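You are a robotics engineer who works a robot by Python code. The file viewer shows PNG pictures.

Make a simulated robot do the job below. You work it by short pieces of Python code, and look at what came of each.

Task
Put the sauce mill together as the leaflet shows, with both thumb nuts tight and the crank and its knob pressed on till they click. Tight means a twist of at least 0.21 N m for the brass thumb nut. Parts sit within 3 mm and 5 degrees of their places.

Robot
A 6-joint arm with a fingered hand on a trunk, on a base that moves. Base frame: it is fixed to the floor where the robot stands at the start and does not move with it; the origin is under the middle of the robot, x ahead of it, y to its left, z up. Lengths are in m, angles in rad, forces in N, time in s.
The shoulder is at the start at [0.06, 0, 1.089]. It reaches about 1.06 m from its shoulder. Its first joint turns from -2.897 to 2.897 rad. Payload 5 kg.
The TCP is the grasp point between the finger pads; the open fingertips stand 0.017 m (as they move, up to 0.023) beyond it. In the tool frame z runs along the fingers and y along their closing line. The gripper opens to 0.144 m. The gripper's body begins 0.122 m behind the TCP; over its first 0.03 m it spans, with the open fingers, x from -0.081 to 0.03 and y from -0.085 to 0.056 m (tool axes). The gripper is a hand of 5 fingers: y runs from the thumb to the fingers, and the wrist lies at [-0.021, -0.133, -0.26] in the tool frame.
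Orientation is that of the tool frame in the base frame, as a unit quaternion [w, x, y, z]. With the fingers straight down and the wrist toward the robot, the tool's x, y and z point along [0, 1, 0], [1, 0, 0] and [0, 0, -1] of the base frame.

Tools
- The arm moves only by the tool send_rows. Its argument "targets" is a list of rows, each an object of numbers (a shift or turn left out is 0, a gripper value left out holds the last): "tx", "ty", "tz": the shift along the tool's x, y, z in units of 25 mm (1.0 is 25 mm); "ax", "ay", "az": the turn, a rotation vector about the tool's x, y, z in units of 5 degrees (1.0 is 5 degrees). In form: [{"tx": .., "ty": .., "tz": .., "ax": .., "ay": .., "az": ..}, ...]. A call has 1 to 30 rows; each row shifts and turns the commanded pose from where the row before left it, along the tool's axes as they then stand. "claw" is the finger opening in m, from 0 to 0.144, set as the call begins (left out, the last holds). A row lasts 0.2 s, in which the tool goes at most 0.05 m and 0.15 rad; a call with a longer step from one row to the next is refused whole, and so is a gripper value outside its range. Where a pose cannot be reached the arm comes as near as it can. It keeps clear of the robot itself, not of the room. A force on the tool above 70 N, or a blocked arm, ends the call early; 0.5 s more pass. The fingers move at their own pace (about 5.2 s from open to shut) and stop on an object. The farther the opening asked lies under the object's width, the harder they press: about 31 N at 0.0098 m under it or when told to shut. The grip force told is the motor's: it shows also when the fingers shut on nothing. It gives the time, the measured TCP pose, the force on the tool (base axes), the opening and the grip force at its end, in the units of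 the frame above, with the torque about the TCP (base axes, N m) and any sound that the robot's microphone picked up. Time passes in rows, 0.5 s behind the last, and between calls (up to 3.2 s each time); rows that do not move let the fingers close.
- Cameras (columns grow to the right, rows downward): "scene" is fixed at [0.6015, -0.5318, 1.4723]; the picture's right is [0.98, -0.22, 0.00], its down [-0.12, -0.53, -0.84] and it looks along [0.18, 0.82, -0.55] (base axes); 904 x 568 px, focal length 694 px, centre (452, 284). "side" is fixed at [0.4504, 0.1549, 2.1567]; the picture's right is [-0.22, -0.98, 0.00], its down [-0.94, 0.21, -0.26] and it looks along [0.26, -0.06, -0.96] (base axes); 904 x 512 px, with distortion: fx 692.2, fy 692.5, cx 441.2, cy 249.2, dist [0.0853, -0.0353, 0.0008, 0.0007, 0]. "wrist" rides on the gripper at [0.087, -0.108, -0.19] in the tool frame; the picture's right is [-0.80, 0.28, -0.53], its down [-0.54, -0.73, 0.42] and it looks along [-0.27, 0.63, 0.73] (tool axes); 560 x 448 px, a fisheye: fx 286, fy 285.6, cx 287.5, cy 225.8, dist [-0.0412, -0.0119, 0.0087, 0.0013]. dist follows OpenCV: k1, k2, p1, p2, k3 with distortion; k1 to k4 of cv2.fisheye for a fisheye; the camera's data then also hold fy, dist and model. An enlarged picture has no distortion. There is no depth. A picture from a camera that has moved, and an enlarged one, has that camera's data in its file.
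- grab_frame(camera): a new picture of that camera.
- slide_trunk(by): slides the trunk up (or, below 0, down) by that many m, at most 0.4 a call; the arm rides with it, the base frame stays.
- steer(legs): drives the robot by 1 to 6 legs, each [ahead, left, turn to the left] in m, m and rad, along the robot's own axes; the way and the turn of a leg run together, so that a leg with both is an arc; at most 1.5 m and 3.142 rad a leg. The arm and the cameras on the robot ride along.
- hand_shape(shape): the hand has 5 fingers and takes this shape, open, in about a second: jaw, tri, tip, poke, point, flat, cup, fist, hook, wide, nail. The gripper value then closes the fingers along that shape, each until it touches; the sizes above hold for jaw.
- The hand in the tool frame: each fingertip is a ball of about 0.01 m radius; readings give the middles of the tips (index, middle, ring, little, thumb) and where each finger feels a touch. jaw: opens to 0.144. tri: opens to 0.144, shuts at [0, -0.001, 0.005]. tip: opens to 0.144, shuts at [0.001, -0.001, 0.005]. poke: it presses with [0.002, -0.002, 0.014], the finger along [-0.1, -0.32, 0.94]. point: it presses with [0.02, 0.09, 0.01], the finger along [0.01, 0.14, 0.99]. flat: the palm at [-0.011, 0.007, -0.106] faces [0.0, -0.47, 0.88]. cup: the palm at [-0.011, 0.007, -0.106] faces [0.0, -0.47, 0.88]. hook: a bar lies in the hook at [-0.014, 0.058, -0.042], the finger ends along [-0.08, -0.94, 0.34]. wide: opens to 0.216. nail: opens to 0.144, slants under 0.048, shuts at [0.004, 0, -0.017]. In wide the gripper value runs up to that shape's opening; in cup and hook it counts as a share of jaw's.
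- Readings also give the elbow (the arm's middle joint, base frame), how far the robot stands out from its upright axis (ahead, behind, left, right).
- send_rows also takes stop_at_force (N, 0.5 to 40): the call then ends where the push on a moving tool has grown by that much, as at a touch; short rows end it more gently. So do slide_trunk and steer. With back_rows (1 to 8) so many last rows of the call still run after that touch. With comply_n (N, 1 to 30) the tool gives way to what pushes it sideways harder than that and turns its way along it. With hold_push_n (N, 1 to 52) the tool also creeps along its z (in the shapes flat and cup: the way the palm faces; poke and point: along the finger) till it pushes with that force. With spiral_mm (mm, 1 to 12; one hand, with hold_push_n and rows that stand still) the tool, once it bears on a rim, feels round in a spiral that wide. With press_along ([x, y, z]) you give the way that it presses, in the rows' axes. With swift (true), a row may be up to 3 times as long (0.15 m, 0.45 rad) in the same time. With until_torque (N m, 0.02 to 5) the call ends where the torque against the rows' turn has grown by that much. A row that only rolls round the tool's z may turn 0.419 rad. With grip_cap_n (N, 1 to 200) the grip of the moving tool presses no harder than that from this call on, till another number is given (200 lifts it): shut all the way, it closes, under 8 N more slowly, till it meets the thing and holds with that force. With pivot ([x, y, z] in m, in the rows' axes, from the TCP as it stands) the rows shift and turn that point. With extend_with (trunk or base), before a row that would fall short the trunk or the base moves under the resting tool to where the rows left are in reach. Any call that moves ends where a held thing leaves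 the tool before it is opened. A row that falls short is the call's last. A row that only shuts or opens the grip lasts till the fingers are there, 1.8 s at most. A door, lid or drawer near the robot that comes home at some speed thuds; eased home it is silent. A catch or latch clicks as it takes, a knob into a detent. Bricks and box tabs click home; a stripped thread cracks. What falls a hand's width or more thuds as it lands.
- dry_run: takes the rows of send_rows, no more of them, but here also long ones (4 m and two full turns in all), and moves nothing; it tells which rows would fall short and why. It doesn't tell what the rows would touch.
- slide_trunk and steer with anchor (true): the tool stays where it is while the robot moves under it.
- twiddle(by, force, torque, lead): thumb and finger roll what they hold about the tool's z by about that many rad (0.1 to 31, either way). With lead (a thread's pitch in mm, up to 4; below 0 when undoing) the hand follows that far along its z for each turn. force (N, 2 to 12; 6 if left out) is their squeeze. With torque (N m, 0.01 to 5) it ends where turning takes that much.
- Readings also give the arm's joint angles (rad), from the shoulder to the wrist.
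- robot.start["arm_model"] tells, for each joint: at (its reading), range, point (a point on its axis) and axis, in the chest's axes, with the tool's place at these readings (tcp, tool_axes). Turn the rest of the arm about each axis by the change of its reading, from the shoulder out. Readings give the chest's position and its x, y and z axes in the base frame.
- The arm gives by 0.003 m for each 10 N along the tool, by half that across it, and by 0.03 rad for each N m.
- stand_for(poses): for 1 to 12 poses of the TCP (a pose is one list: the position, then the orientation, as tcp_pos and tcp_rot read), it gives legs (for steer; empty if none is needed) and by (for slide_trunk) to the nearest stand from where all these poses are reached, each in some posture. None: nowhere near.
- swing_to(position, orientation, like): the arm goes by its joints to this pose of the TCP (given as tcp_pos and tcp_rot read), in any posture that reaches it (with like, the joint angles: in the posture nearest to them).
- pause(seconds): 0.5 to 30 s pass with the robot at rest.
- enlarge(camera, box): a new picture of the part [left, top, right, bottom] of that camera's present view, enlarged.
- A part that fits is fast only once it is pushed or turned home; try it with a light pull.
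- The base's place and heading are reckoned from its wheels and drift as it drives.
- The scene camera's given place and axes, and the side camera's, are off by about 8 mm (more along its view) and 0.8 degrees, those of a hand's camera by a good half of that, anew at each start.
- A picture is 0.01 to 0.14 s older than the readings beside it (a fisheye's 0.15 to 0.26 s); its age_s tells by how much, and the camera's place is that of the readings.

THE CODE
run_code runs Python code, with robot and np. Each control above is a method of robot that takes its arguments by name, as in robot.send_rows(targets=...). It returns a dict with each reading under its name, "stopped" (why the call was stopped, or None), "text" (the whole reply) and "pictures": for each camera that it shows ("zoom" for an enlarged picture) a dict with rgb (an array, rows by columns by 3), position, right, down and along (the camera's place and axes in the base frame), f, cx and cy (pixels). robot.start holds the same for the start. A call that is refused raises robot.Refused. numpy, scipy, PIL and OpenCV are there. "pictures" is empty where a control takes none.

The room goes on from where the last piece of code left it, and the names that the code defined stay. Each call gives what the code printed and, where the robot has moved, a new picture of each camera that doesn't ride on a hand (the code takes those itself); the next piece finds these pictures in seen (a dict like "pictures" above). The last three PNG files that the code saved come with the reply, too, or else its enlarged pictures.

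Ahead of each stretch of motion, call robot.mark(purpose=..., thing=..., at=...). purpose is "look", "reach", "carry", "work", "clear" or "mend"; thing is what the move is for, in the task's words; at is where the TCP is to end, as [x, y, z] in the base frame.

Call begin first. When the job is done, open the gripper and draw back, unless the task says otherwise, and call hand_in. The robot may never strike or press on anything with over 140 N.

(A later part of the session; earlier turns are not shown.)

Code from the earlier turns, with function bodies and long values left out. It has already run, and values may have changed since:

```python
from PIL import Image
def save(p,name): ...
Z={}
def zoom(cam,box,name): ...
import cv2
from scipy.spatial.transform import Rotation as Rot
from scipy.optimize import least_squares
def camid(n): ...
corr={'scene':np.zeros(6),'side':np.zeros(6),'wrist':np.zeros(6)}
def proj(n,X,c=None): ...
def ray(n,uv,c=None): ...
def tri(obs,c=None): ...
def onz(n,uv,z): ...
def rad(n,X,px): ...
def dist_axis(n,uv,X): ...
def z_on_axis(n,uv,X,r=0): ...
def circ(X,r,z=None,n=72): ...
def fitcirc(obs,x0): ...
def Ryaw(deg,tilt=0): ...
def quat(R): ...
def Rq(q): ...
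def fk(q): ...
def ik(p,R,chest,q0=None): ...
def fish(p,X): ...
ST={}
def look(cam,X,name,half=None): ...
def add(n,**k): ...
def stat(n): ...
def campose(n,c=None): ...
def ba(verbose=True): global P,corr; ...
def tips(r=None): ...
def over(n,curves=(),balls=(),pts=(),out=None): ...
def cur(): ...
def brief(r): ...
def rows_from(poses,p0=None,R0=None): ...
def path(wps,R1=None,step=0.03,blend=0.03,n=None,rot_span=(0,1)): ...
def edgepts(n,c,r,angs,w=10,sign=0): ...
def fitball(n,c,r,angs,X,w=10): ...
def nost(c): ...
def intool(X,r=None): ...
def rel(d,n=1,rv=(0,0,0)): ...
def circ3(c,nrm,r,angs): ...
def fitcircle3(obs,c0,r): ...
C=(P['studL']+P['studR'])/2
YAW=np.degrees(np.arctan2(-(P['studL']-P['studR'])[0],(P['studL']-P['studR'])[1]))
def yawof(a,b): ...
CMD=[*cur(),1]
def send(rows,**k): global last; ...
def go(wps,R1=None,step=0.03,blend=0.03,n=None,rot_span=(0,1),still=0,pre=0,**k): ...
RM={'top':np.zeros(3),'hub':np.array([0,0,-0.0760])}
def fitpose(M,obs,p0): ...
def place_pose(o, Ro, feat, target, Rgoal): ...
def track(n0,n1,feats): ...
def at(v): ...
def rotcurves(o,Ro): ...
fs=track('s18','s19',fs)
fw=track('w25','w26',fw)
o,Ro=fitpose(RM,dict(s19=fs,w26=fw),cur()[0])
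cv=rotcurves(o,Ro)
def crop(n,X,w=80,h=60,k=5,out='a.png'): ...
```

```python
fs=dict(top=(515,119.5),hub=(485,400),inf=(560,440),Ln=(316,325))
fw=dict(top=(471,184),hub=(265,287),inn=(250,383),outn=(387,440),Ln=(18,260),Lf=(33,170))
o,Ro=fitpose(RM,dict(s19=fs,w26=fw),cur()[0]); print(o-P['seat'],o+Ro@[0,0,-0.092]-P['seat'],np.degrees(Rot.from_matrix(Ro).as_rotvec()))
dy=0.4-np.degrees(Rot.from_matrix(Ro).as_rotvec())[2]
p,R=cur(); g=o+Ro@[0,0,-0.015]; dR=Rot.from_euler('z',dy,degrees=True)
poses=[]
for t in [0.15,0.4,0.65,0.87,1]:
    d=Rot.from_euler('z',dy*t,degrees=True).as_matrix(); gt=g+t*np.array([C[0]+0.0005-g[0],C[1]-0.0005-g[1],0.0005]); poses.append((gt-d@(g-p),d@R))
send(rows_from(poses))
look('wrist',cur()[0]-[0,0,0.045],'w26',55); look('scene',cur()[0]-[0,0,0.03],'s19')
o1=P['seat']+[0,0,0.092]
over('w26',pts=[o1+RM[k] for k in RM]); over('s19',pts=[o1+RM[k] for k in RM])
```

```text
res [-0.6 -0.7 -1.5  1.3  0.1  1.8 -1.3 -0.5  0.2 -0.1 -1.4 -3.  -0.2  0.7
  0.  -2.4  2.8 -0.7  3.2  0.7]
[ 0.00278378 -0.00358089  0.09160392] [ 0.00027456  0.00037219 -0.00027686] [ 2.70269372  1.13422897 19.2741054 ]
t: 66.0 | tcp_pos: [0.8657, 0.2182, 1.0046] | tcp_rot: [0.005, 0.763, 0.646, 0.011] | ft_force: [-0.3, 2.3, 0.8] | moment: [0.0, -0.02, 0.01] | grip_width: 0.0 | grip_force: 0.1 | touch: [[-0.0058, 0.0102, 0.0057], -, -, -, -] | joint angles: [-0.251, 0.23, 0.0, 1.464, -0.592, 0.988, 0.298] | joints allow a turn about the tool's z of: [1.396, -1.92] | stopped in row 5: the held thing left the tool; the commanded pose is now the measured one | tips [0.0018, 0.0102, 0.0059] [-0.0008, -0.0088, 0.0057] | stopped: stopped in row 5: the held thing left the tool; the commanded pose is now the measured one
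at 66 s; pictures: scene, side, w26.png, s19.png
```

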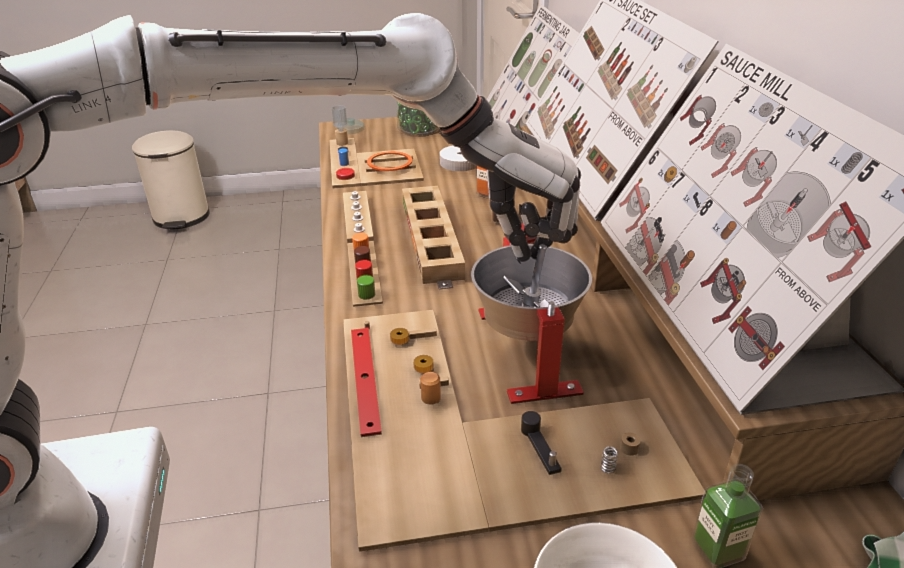

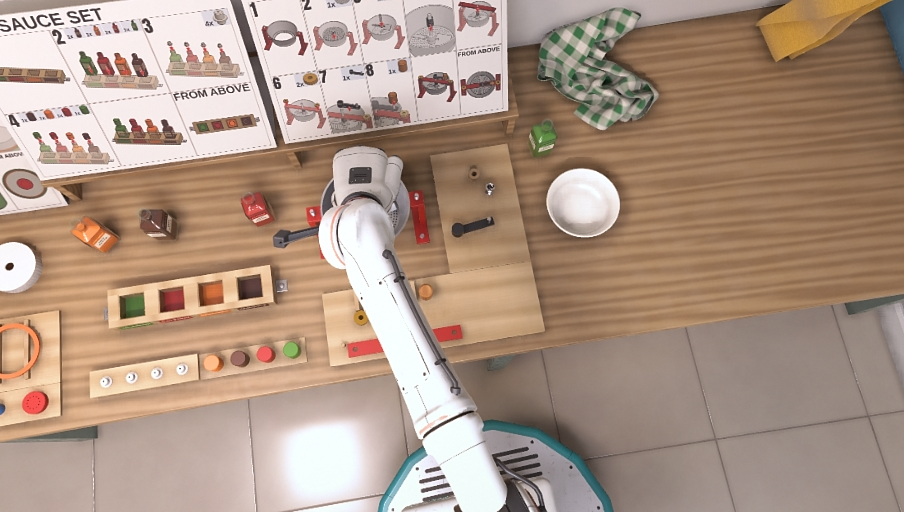

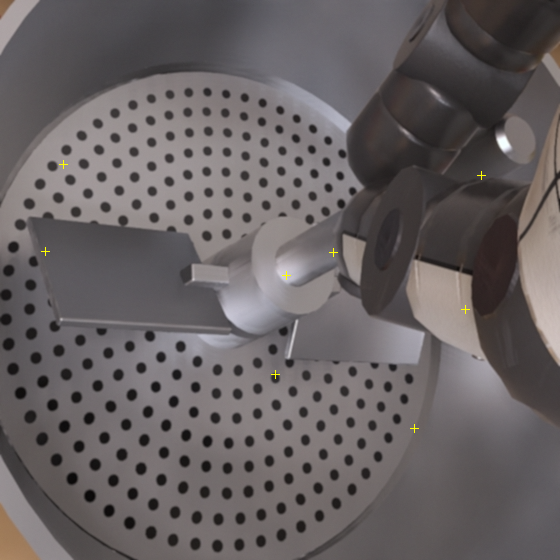

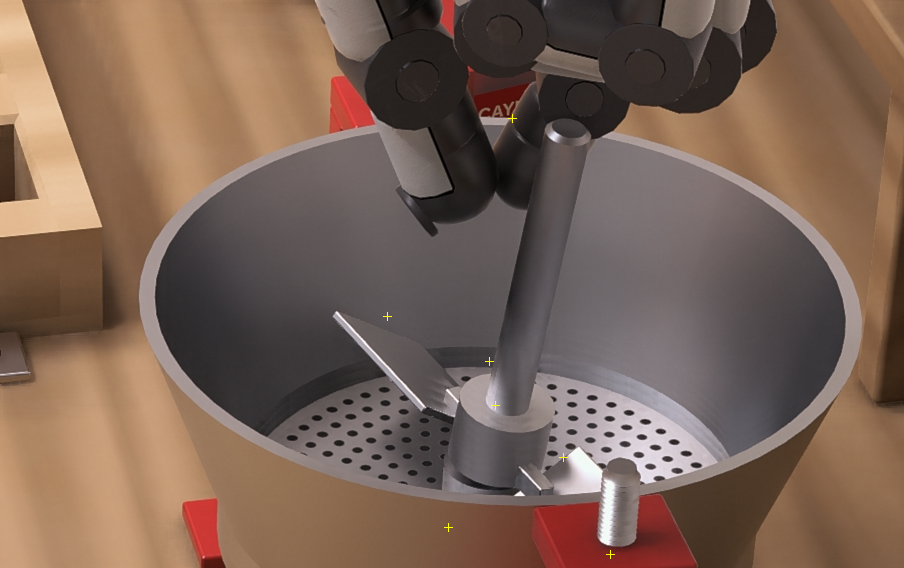

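```python
robot.mark(purpose='clear',thing='rotor',at=list(cur()[0]+[-0.003,0.014,0.04]))
send(rel([-0.003,0.014,0],5)+rel([0,0,0.04],3))
look('wrist',o1-[0,0,0.045],'w26',55); look('scene',o1-[0,0,0.04],'s19')
over('w26',pts=[o1+RM[k] for k in RM]); over('s19',pts=[o1+RM[k] for k in RM])
```

```text
t: 68.2 | tcp_pos: [0.8641, 0.2323, 1.0452] | tcp_rot: [0.005, 0.763, 0.647, 0.011] | ft_force: [0.2, 0.6, -0.3] | moment: [0.03, -0.03, -0.02] | grip_width: 0.0 | grip_force: 2.7 | joint angles: [-0.281, 0.236, 0.0, 1.361, -0.625, 1.112, 0.253] | joints allow a turn about the tool's z of: [1.222, -1.745] | tips [0.0018, 0.0102, 0.0059] [-0.0009, -0.0074, 0.0045] | stopped: None
at 68 s; pictures: scene, side, w26.png, s19.png
```

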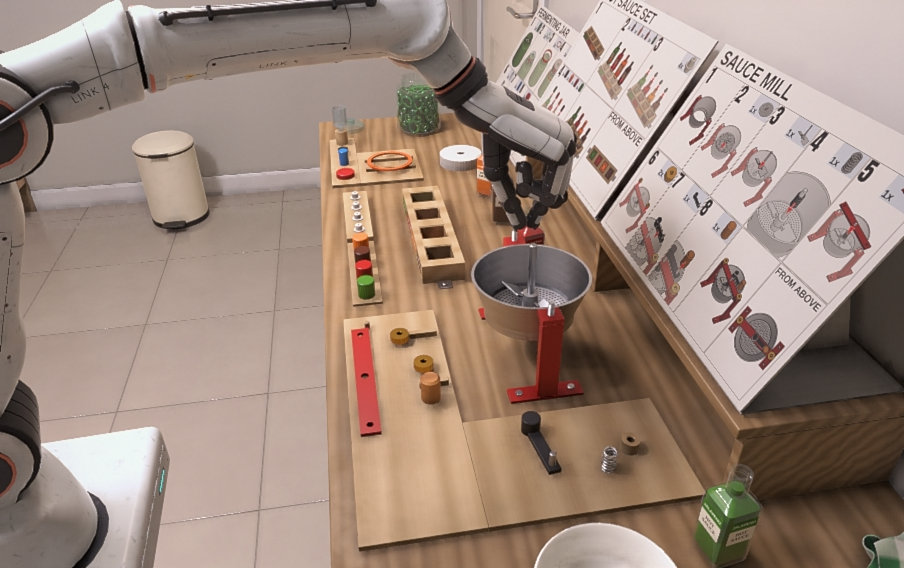

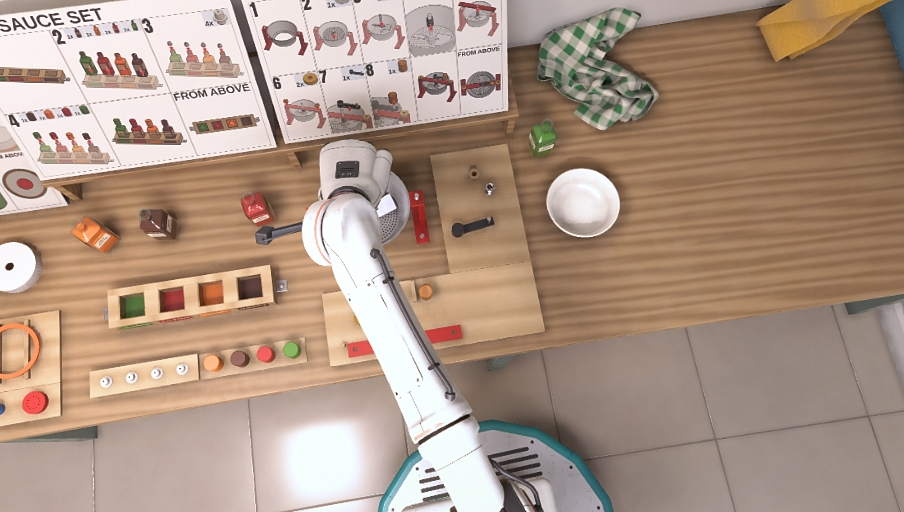

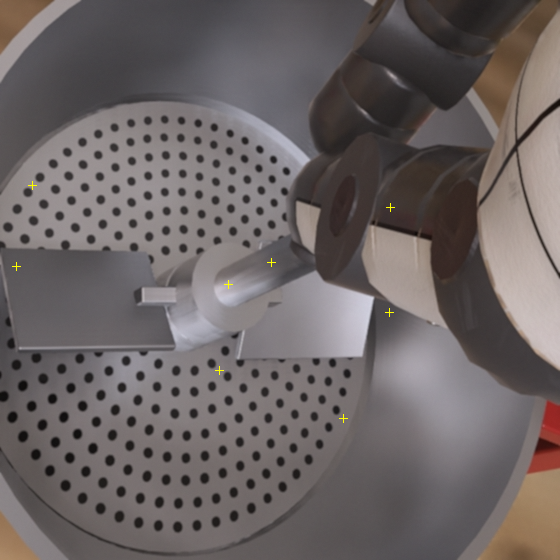

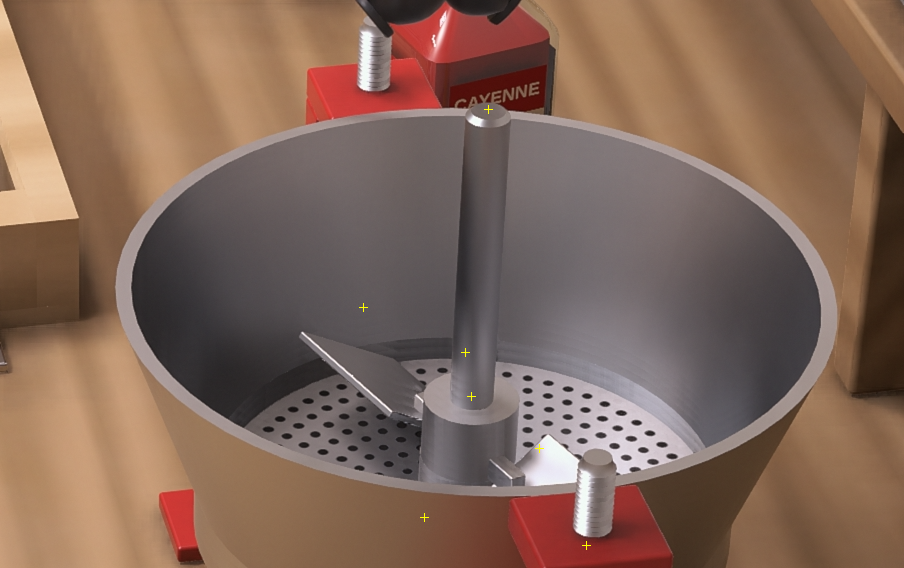

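```python
SP=P['spring']
robot.mark(purpose='reach',thing='spring',at=[SP[0],SP[1],0.873])
p=cur()[0]; CMD[:]=[*cur(),1]
go([[p[0],p[1]-0.005,1.065],[0.875,0.05,1.065],[0.882,SP[1],1.02]],Ryaw(YAW),step=0.035,blend=0.04,claw=0.144,grip_cap_n=200)
last=robot.hand_shape(shape='tri'); print(last['fingertips'])
go([[SP[0],SP[1],0.905]],Ryaw(YAW),n=11,claw=0.034)
T=tips(); print(last['fingertips'],intool(SP))
def balls(T,idx=(4,0,1)): return [(T[i],0.011 if i==4 else 0.0097) for i in idx]
look('wrist',SP+[0,0,0.015],'w27',50); over('w27',balls=balls(T),pts=[SP],curves=[circ(SP,0.0083),circ(SP,0.0083,0.8483)])
look('side',[C[0],C[1],0.96],'t6'); over('t6',pts=[o1])
look('scene',SP+[0,0,0.015],'s20'); over('s20',balls=balls(T),pts=[SP],curves=[circ(SP,0.0083),circ(SP,0.0083,0.8483)])
```

```text
t: 70.8 | tcp_pos: [0.8799, -0.0328, 1.0191] | tcp_rot: [-0.001, 0.727, 0.687, 0.001] | ft_force: [-0.7, 0.8, 0.1] | moment: [0.02, 0.02, 0.03] | grip_width: 0.1418 | grip_force: 0.1 | joint angles: [0.241, 0.291, 0.0, 1.342, -0.122, 1.023, -0.52] | joints allow a turn about the tool's z of: [1.745, -1.222] | tips [0.0006, 0.0807, 0.0043] [0.0004, -0.0832, 0.0022] | stopped: None
[[0.0116, 0.0806, 0.0054], [-0.0124, 0.0734, 0.0057], [-0.0355, -0.0102, -0.0789], [-0.0519, -0.0107, -0.0884], [0.0004, -0.0832, 0.0022]]
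t: 74.4 | tcp_pos: [0.8876, -0.0307, 0.9031] | tcp_rot: [-0.001, 0.724, 0.69, 0.0] | ft_force: [0.7, 0.3, -0.7] | moment: [0.01, 0.02, -0.02] | grip_width: 0.0333 | grip_force: 0.1 | joint angles: [0.236, 0.347, 0.0, 1.545, 0.012, 0.721, -0.501] | joints allow a turn about the tool's z of: [1.92, -1.396] | tips [0.0118, 0.0263, 0.0056] [-0.0004, -0.0277, 0.0041] | stopped: None
[[0.0118, 0.0263, 0.0056], [-0.0121, 0.0278, 0.0051], [-0.0364, -0.0106, -0.0787], [-0.0522, -0.0114, -0.087], [-0.0004, -0.0277, 0.0041]] [-0.00072907  0.00165072  0.02647554]
at 74 s; pictures: scene, side, w27.png, t6.png, s20.png
```

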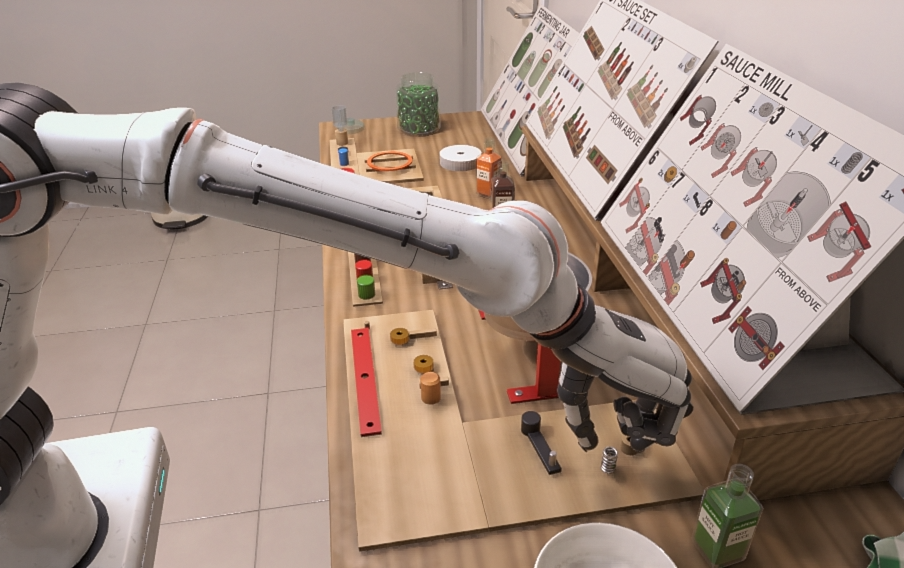

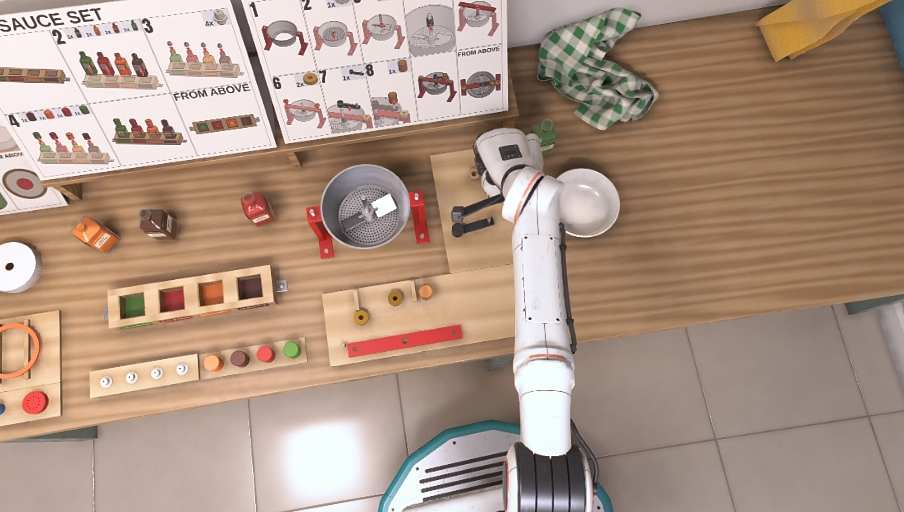

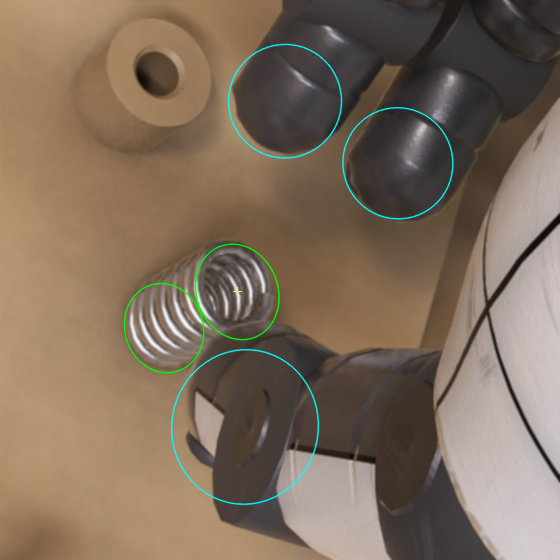

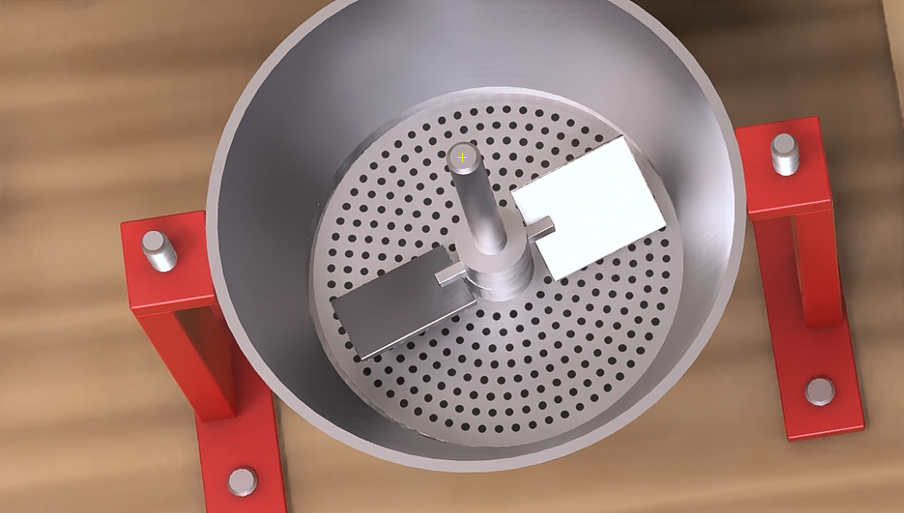

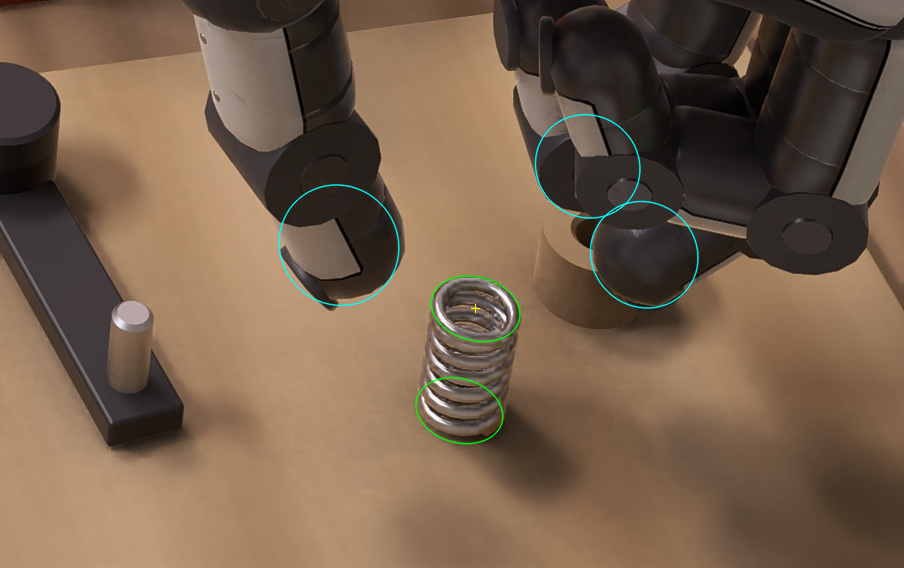

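```python
TOP=tri(dict(t6=(464,156.5),s19=(488.5,112.5))); print('shaft top',TOP,TOP-P['seat'])
R1=Ryaw(-18); q=SP-R1@[0,0.0028,0]; q[2]=0.8745
go([[q[0],q[1],0.892],q],R1,n=6,blend=0.005,rot_span=(0,0.6))
T=tips(); print(last['fingertips'],intool(SP))
look('wrist',SP,'w27',45); over('w27',balls=balls(T),pts=[SP],curves=[circ(SP,0.0083),circ(SP,0.0083,0.8483)])
```

```text
shaft top [0.86880571 0.20971447 1.01671717] [ 0.00010931 -0.00041841  0.09138965]
t: 75.9 | tcp_pos: [0.8868, -0.0322, 0.8754] | tcp_rot: [0.0, 0.809, 0.588, 0.0] | ft_force: [-0.8, 1.1, -0.7] | moment: [0.01, 0.0, -0.03] | grip_width: 0.0333 | grip_force: 0.0 | joint angles: [0.171, 0.346, 0.0, 1.621, -0.325, 0.623, 0.093] | joints allow a turn about the tool's z of: [1.745, -1.745] | tips [0.0121, 0.0267, 0.0056] [-0.0004, -0.0277, 0.0041] | stopped: None
[[0.0121, 0.0267, 0.0056], [-0.0121, 0.0278, 0.0051], [-0.0364, -0.0106, -0.0787], [-0.0522, -0.0114, -0.087], [-0.0004, -0.0277, 0.0041]] [ 0.00142886  0.0020356  -0.00122112]
at 76 s; pictures: scene, side, w27.png
```

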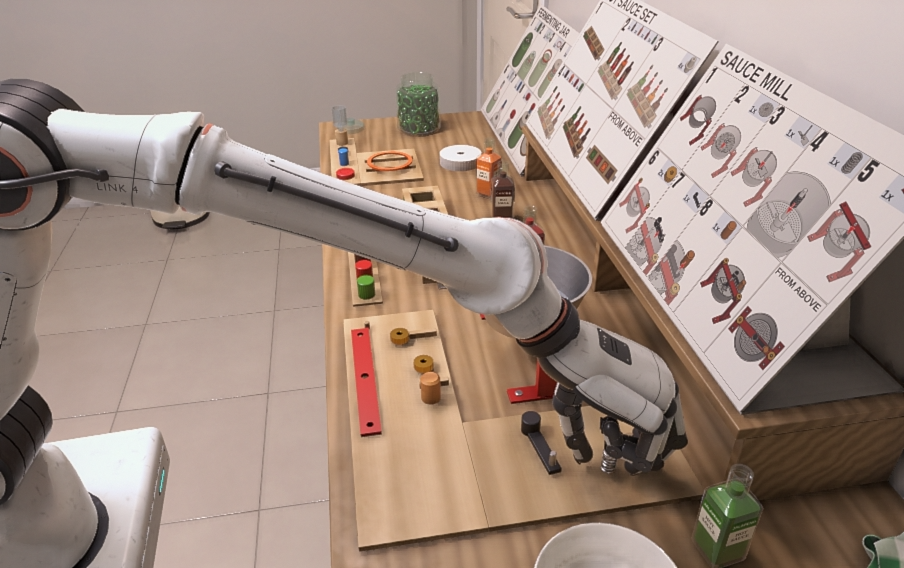

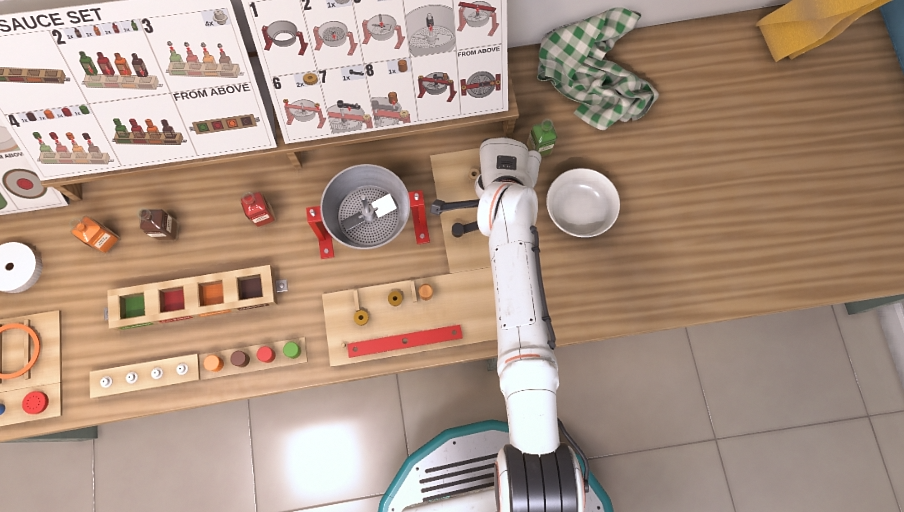

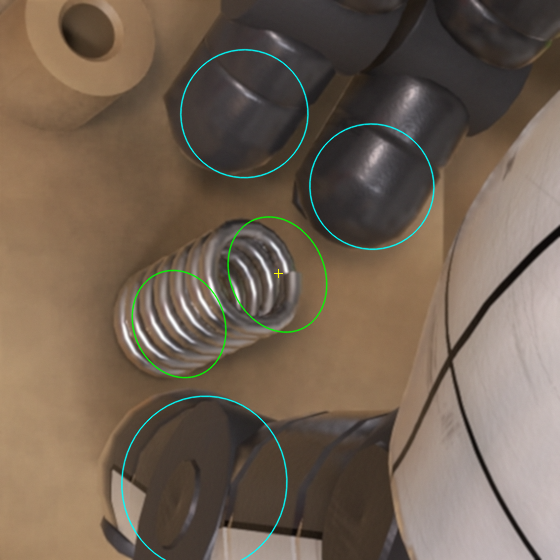

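```python
last=robot.pause(seconds=0.5); brief(last)
T=tips(); print(last['fingertips'],intool(SP))
look('wrist',SP,'w27',45); over('w27',balls=balls(T),pts=[SP],curves=[circ(SP,0.0083),circ(SP,0.0083,0.8483)])
look('scene',SP+[0,0,0.015],'s20'); over('s20',balls=balls(T),pts=[SP],curves=[circ(SP,0.0083),circ(SP,0.0083,0.8483)])
```

```text
t: 76.4 | tcp_pos: [0.8867, -0.0323, 0.8756] | tcp_rot: [0.0, 0.809, 0.588, 0.0] | ft_force: [-0.5, 0.5, 0.1] | mean force: [-0.04, 0.36, 0.41] | moment: [0.02, 0.01, -0.03] | grip_width: 0.0333 | grip_force: 0.1 | joint angles: [0.171, 0.346, 0.0, 1.621, -0.325, 0.623, 0.093] | tips [0.0121, 0.0267, 0.0056] [-0.0004, -0.0277, 0.0041] | stopped: None
[[0.0121, 0.0267, 0.0056], [-0.0121, 0.0278, 0.0051], [-0.0364, -0.0106, -0.0787], [-0.0522, -0.0114, -0.087], [-0.0004, -0.0277, 0.0041]] [ 0.00155485  0.00209985 -0.00102112]
at 76 s; pictures: scene, side, w27.png, s20.png
```

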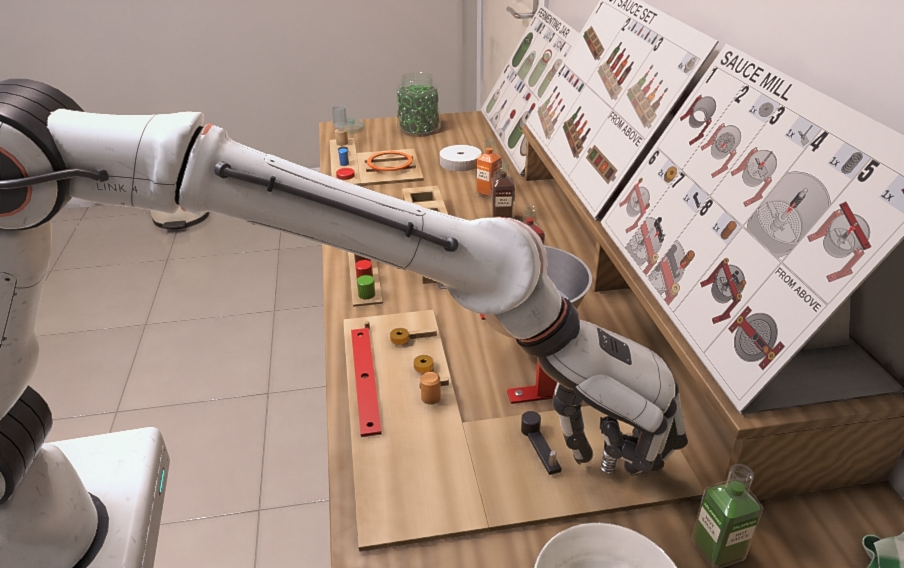

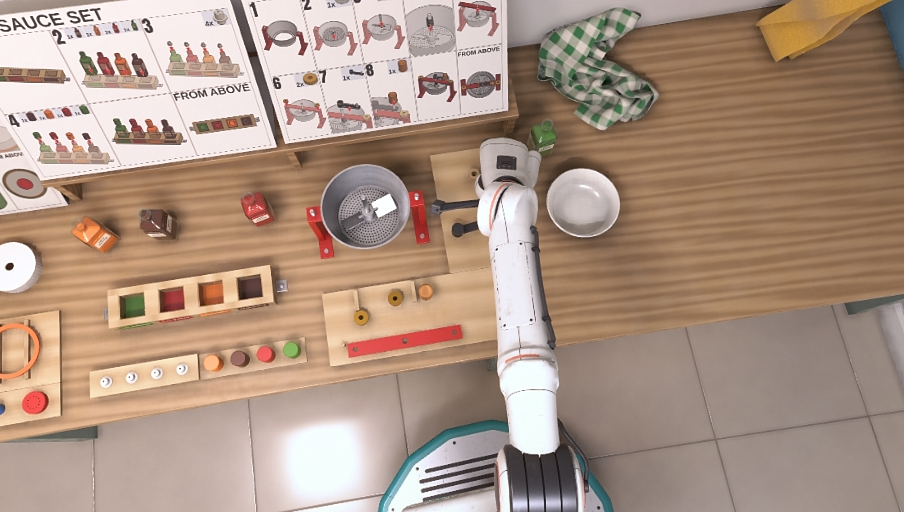

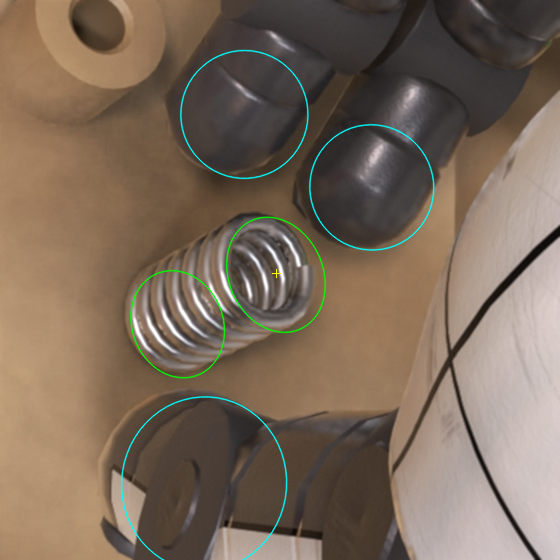

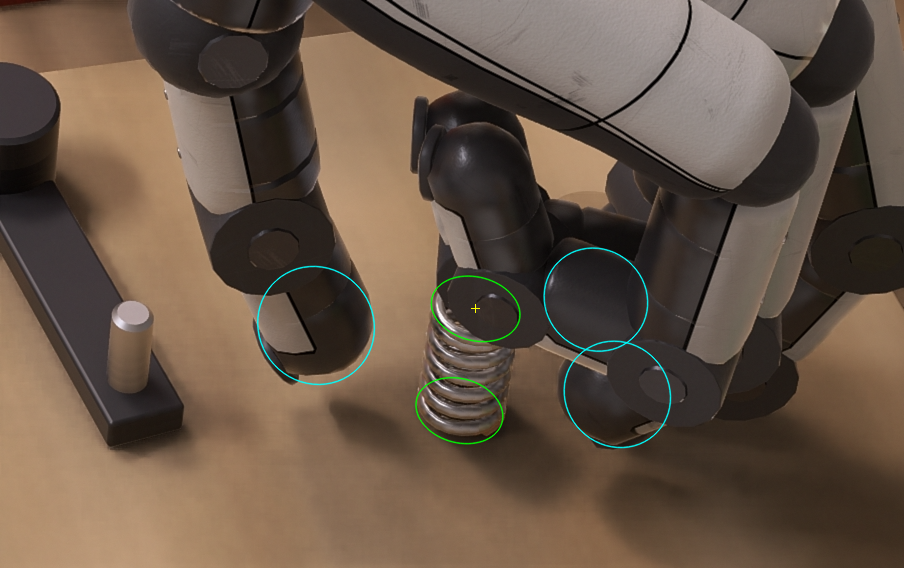

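```python
send([{}]*2,claw=0.0,grip_cap_n=6)
T=tips(); print(last['fingertips'])
look('wrist',SP,'w27',45); over('w27',balls=balls(T),pts=[SP],curves=[circ(SP,0.0083),circ(SP,0.0083,0.8483)])
look('scene',SP+[0,0,0.015],'s20'); over('s20',balls=balls(T),pts=[SP],curves=[circ(SP,0.0083),circ(SP,0.0083,0.8483)])
```

```text
t: 78.5 | tcp_pos: [0.886, -0.0308, 0.8743] | tcp_rot: [0.0, 0.809, 0.588, 0.0] | ft_force: [-0.9, 0.3, 0.0] | mean force: [-0.14, 0.05, 0.09] | moment: [0.04, -0.01, 0.01] | grip_width: 0.0076 | grip_force: 4.9 | touch: [[0.0065, 0.0059, 0.0057], [-0.0077, 0.0055, 0.0051], -, -, [-0.0007, -0.0081, 0.0034]] | joint angles: [0.171, 0.346, 0.0, 1.623, -0.325, 0.621, 0.094] | joints allow a turn about the tool's z of: [1.745, -1.745] | tips [0.0133, 0.0113, 0.0059] [-0.0001, -0.0171, 0.0043] | stopped: None
[[0.0133, 0.0113, 0.0059], [-0.0115, 0.013, 0.0054], [-0.0346, -0.0103, -0.0874], [-0.0516, -0.0094, -0.096], [-0.0001, -0.0171, 0.0043]]
at 78 s; pictures: scene, side, w27.png, s20.png
```

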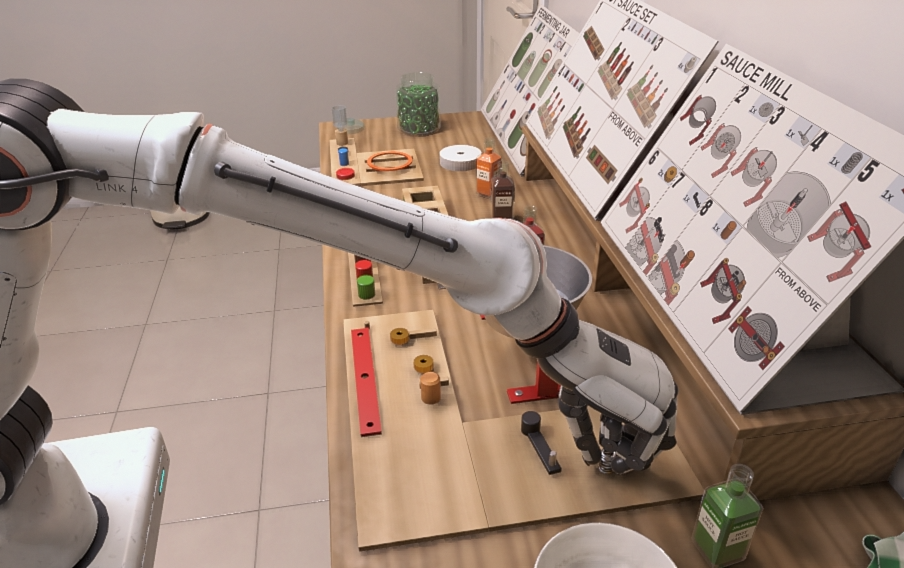

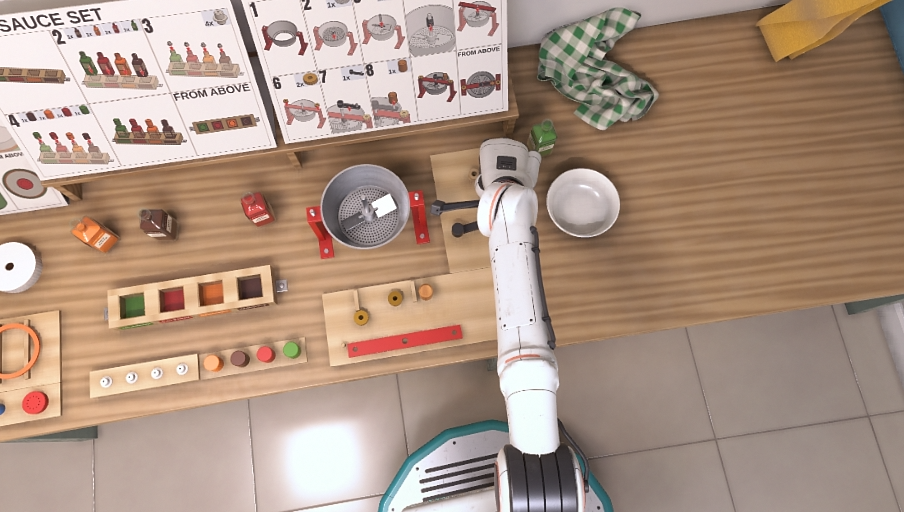

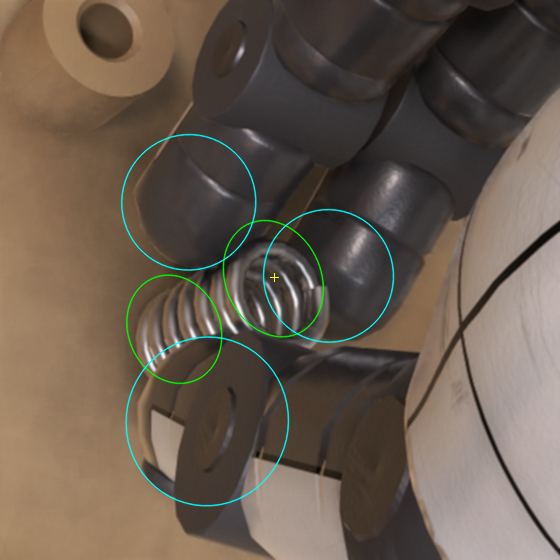

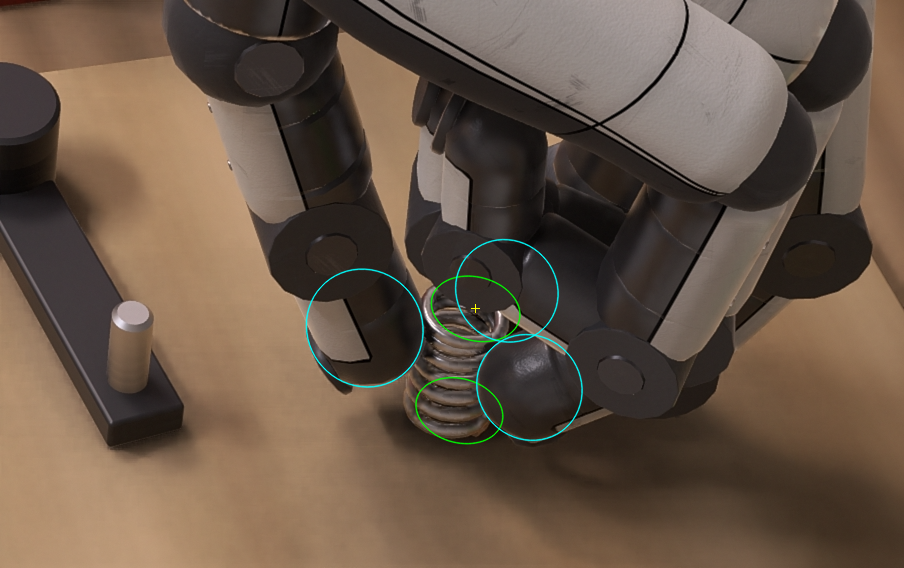

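```python
for n in ST:
    if n[0]=='w': print(n,ST[n]['t'],np.round(intool(Z[n]['position'],ST[n])*1000,1),np.round(Rq(ST[n]['tcp_rot']).T@Z[n]['along'],4))
robot.mark(purpose='carry',thing='spring',at=[TOP[0],TOP[1],0.968])
p=cur()[0]; q=TOP+[0,0,0.026+0.01]
go([[p[0],p[1],1.075],[q[0],q[1],1.075],q],Ryaw(YAW),step=0.03,blend=0.05,still=2,rot_span=(0.2,0.85))
T=tips(); print(last['fingertips']); X=cur()[0]
look('wrist',X-[0,0,0.015],'w28'); over('w28',pts=[TOP])
look('scene',X-[0,0,0.015],'s21'); over('s21',pts=[TOP])
```

```text
w4 1.8 [  88.5 -108.  -189.7] [-0.268   0.6264  0.732 ]
w5 1.8 [  88.5 -108.  -189.7] [-0.268   0.6264  0.732 ]
w6 1.8 [  88.5 -108.  -189.7] [-0.268   0.6264  0.732 ]
w7 5.1 [  87.6 -107.1 -189.5] [-0.2684  0.6252  0.7328]
w8 5.1 [  87.6 -107.1 -189.5] [-0.2684  0.6252  0.7328]
w9 5.1 [  87.6 -107.1 -189.5] [-0.2684  0.6252  0.7328]
w10 5.1 [  87.6 -107.1 -189.5] [-0.2684  0.6252  0.7328]
w11 7.7 [  87.  -108.5 -189.5] [-0.266   0.6278  0.7315]
w12 7.7 [  87.  -108.5 -189.5] [-0.266   0.6278  0.7315]
w13 8.7 [  87.1 -108.5 -189.5] [-0.2661  0.6279  0.7315]
w14 8.7 [  87.1 -108.5 -189.5] [-0.2661  0.6279  0.7315]
w15 10.7 [  88.2 -110.1 -190.4] [-0.2676  0.6265  0.7321]
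w16 16.1 [  87.8 -109.7 -190.4] [-0.2659  0.6303  0.7294]
w17 17.4 [  88.4 -108.9 -190.1] [-0.2655  0.6286  0.731 ]
w18 21.6 [  87.1 -109.  -189.7] [-0.2664  0.6264  0.7327]
w19 26.4 [  89.7 -109.4 -189.5] [-0.2668  0.6272  0.7317]
w20 31.9 [  88.7 -108.6 -190.3] [-0.2698  0.6247  0.7328]
w21 52.9 [  88.2 -107.9 -190.4] [-0.2681  0.627   0.7314]
w22 43.7 [  89.5 -110.1 -190.1] [-0.2666  0.6265  0.7324]
w23 54.5 [  89.1 -108.  -190.6] [-0.2679  0.6272  0.7313]
w24 58.7 [  88.8 -109.2 -190.8] [-0.2678  0.6265  0.732 ]
w25 61.2 [  88.6 -107.4 -191.3] [-0.2681  0.6276  0.7309]
w26 68.2 [  87.7 -109.9 -189.5] [-0.2684  0.6253  0.7329]
w27 78.5 [  87.3 -109.  -190.5] [-0.268   0.6278  0.7309]
t: 82.6 | tcp_pos: [0.8688, 0.2096, 1.0517] | tcp_rot: [0.0, 0.725, 0.689, -0.001] | ft_force: [0.2, -0.1, -0.5] | mean force: [0.2, -0.22, -0.33] | moment: [0.02, 0.01, 0.02] | grip_width: 0.0072 | grip_force: 5.8 | touch: [[0.0059, 0.0073, 0.0067], [-0.0083, 0.0065, 0.0049], -, -, [-0.0005, -0.007, 0.0041]] | joint angles: [-0.209, 0.25, 0.0, 1.316, -0.492, 1.119, 0.012] | joints allow a turn about the tool's z of: [1.222, -1.571] | tips [0.0119, 0.012, 0.0071] [-0.0002, -0.0157, 0.0039] | stopped: None
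[[0.0119, 0.012, 0.0071], [-0.0128, 0.0127, 0.0047], [-0.036, -0.0065, -0.091], [-0.0523, -0.0081, -0.0995], [-0.0002, -0.0157, 0.0039]]
at 83 s; pictures: scene, side, w28.png, s21.png
```

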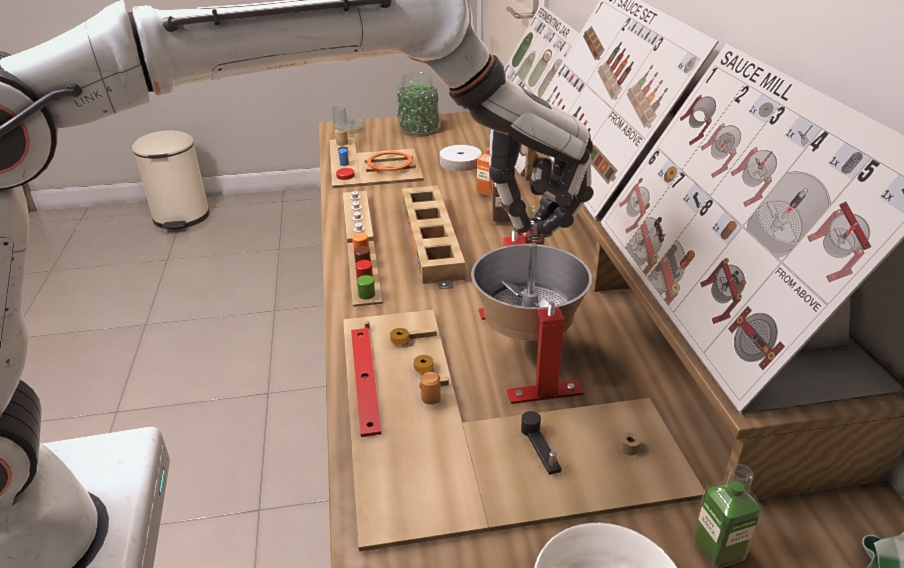

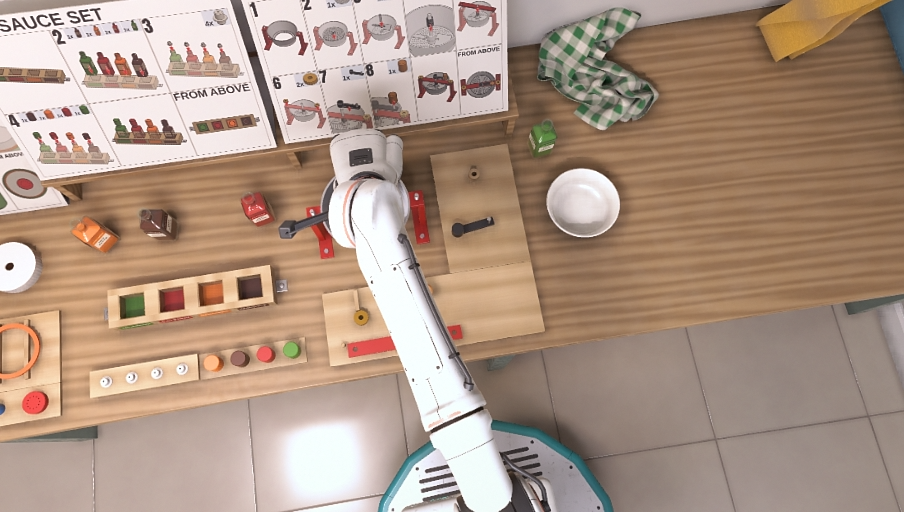

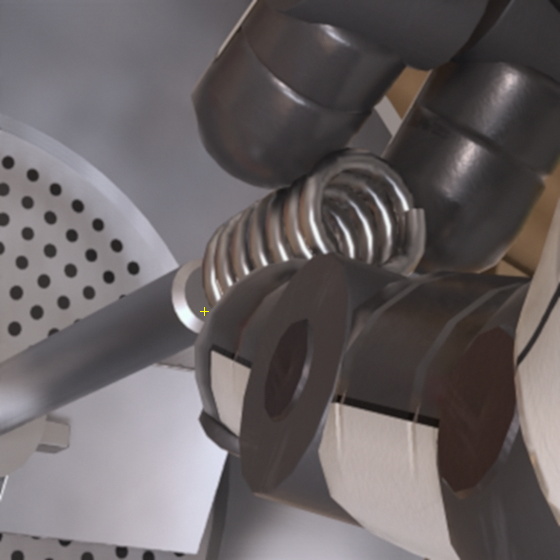

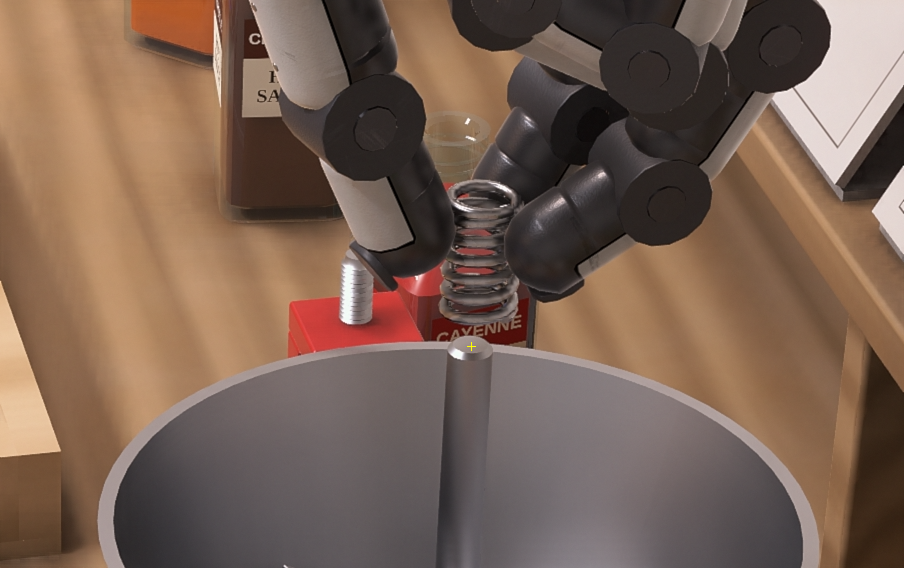

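```python
def anchor(obs):
    k=stat(obs[0][0])
    def res(x):
        c=dict(corr); c[k]=x
        return np.r_[np.concatenate([(proj(n,X,c)-uv)/1.0 for n,X,uv in obs]),x[:3]/0.001,x[3:]/0.002]
    s=least_squares(res,np.zeros(6),x_scale=0.001); corr[k]=s.x; print('anchor',np.round(s.x*1000,1),np.round(s.fun[:-6],1))
anchor([('w28',TOP,(206,297))])
a=tri(dict(s21=(486,199),w28=(366,216))); print(a-TOP,proj('s21',a),proj('w28',a))
b=tri(dict(s21=(478,304),w28=(256,277))); print(b-TOP,proj('s21',b),proj('w28',b))
cv=[circ3(x,a-b,0.0083,np.arange(0,361,10)) for x in (a,b)]+[circ(TOP,0.0038),circ(TOP-[0,0,0.0012],0.005),circ(P['seat']+[0,0,0.016],0.011)]
over('w28',curves=cv); over('s21',curves=cv)
```

```text
anchor [-0.2  1.3 -0.4 -1.5 -0.2 -0.1] [-0.   0.2]
[ 0.00132869 -0.00098905  0.03681553] [486.98345288 198.40860414] [364.95891284 217.81339911]
[ 0.00060985 -0.00116759  0.01101045] [477.78105968 304.11630009] [256.21572713 276.62723582]
at 83 s; pictures: w28.png, s21.png
```

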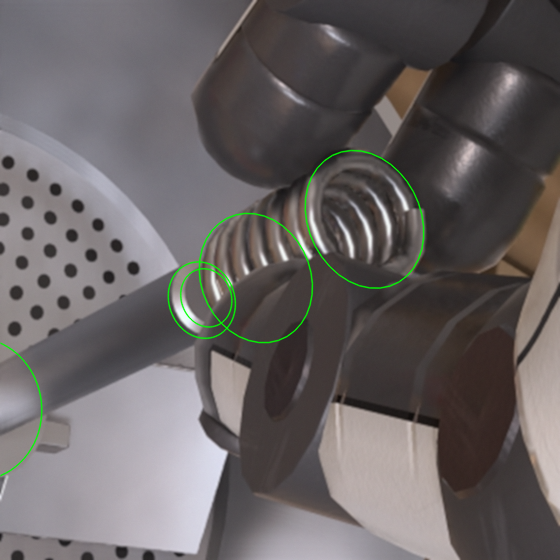

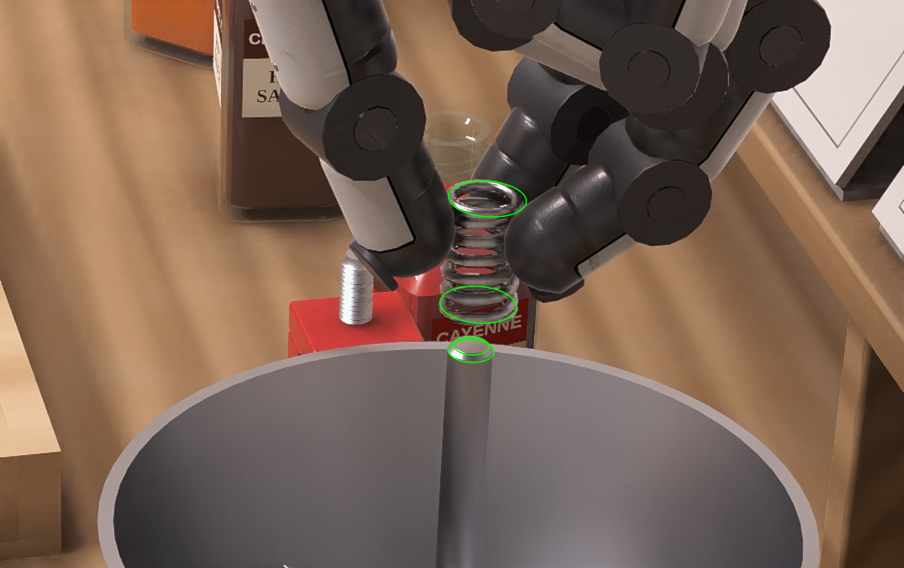

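```python
z0=cur()[0][2]
send(rel([-0.0008,0.001,-0.006],2)+rel([0,0,-0.012],6)+rel([0,0,-0.063],13)+rel([0,0,-0.007],5),stop_at_force=2.5)
print(z0-cur()[0][2]); X=cur()[0]
look('wrist',X+[0,0,0.0],'w28',55); over('w28',pts=[TOP])
look('scene',X+[0,0,0.005],'s21'); over('s21',pts=[TOP])
```

```text
t: 88.6 | tcp_pos: [0.8671, 0.2101, 0.9677] | tcp_rot: [0.0, 0.724, 0.69, -0.001] | ft_force: [-1.5, 0.5, 1.6] | moment: [-0.04, 0.0, 0.0] | grip_width: 0.0074 | grip_force: 6.0 | touch: [[0.0057, 0.0064, 0.0046], [-0.0084, 0.0062, 0.005], -, -, [0.0002, -0.0072, 0.0037]] | joint angles: [-0.211, 0.248, 0.0, 1.525, -0.459, 0.876, 0.145] | joints allow a turn about the tool's z of: [1.571, -1.745] | stopped in row 26: the force on the tool changed by as much as was asked; the commanded pose now lies on the row's line, as far along as the tool got | tips [0.0135, 0.0111, 0.005] [-0.0002, -0.0157, 0.0039] | stopped: stopped in row 26: the force on the tool changed by as much as was asked; the commanded pose now lies on the row's line, as far along as the tool got
0.08400000000000007
at 89 s; pictures: scene, side, w28.png, s21.png
```

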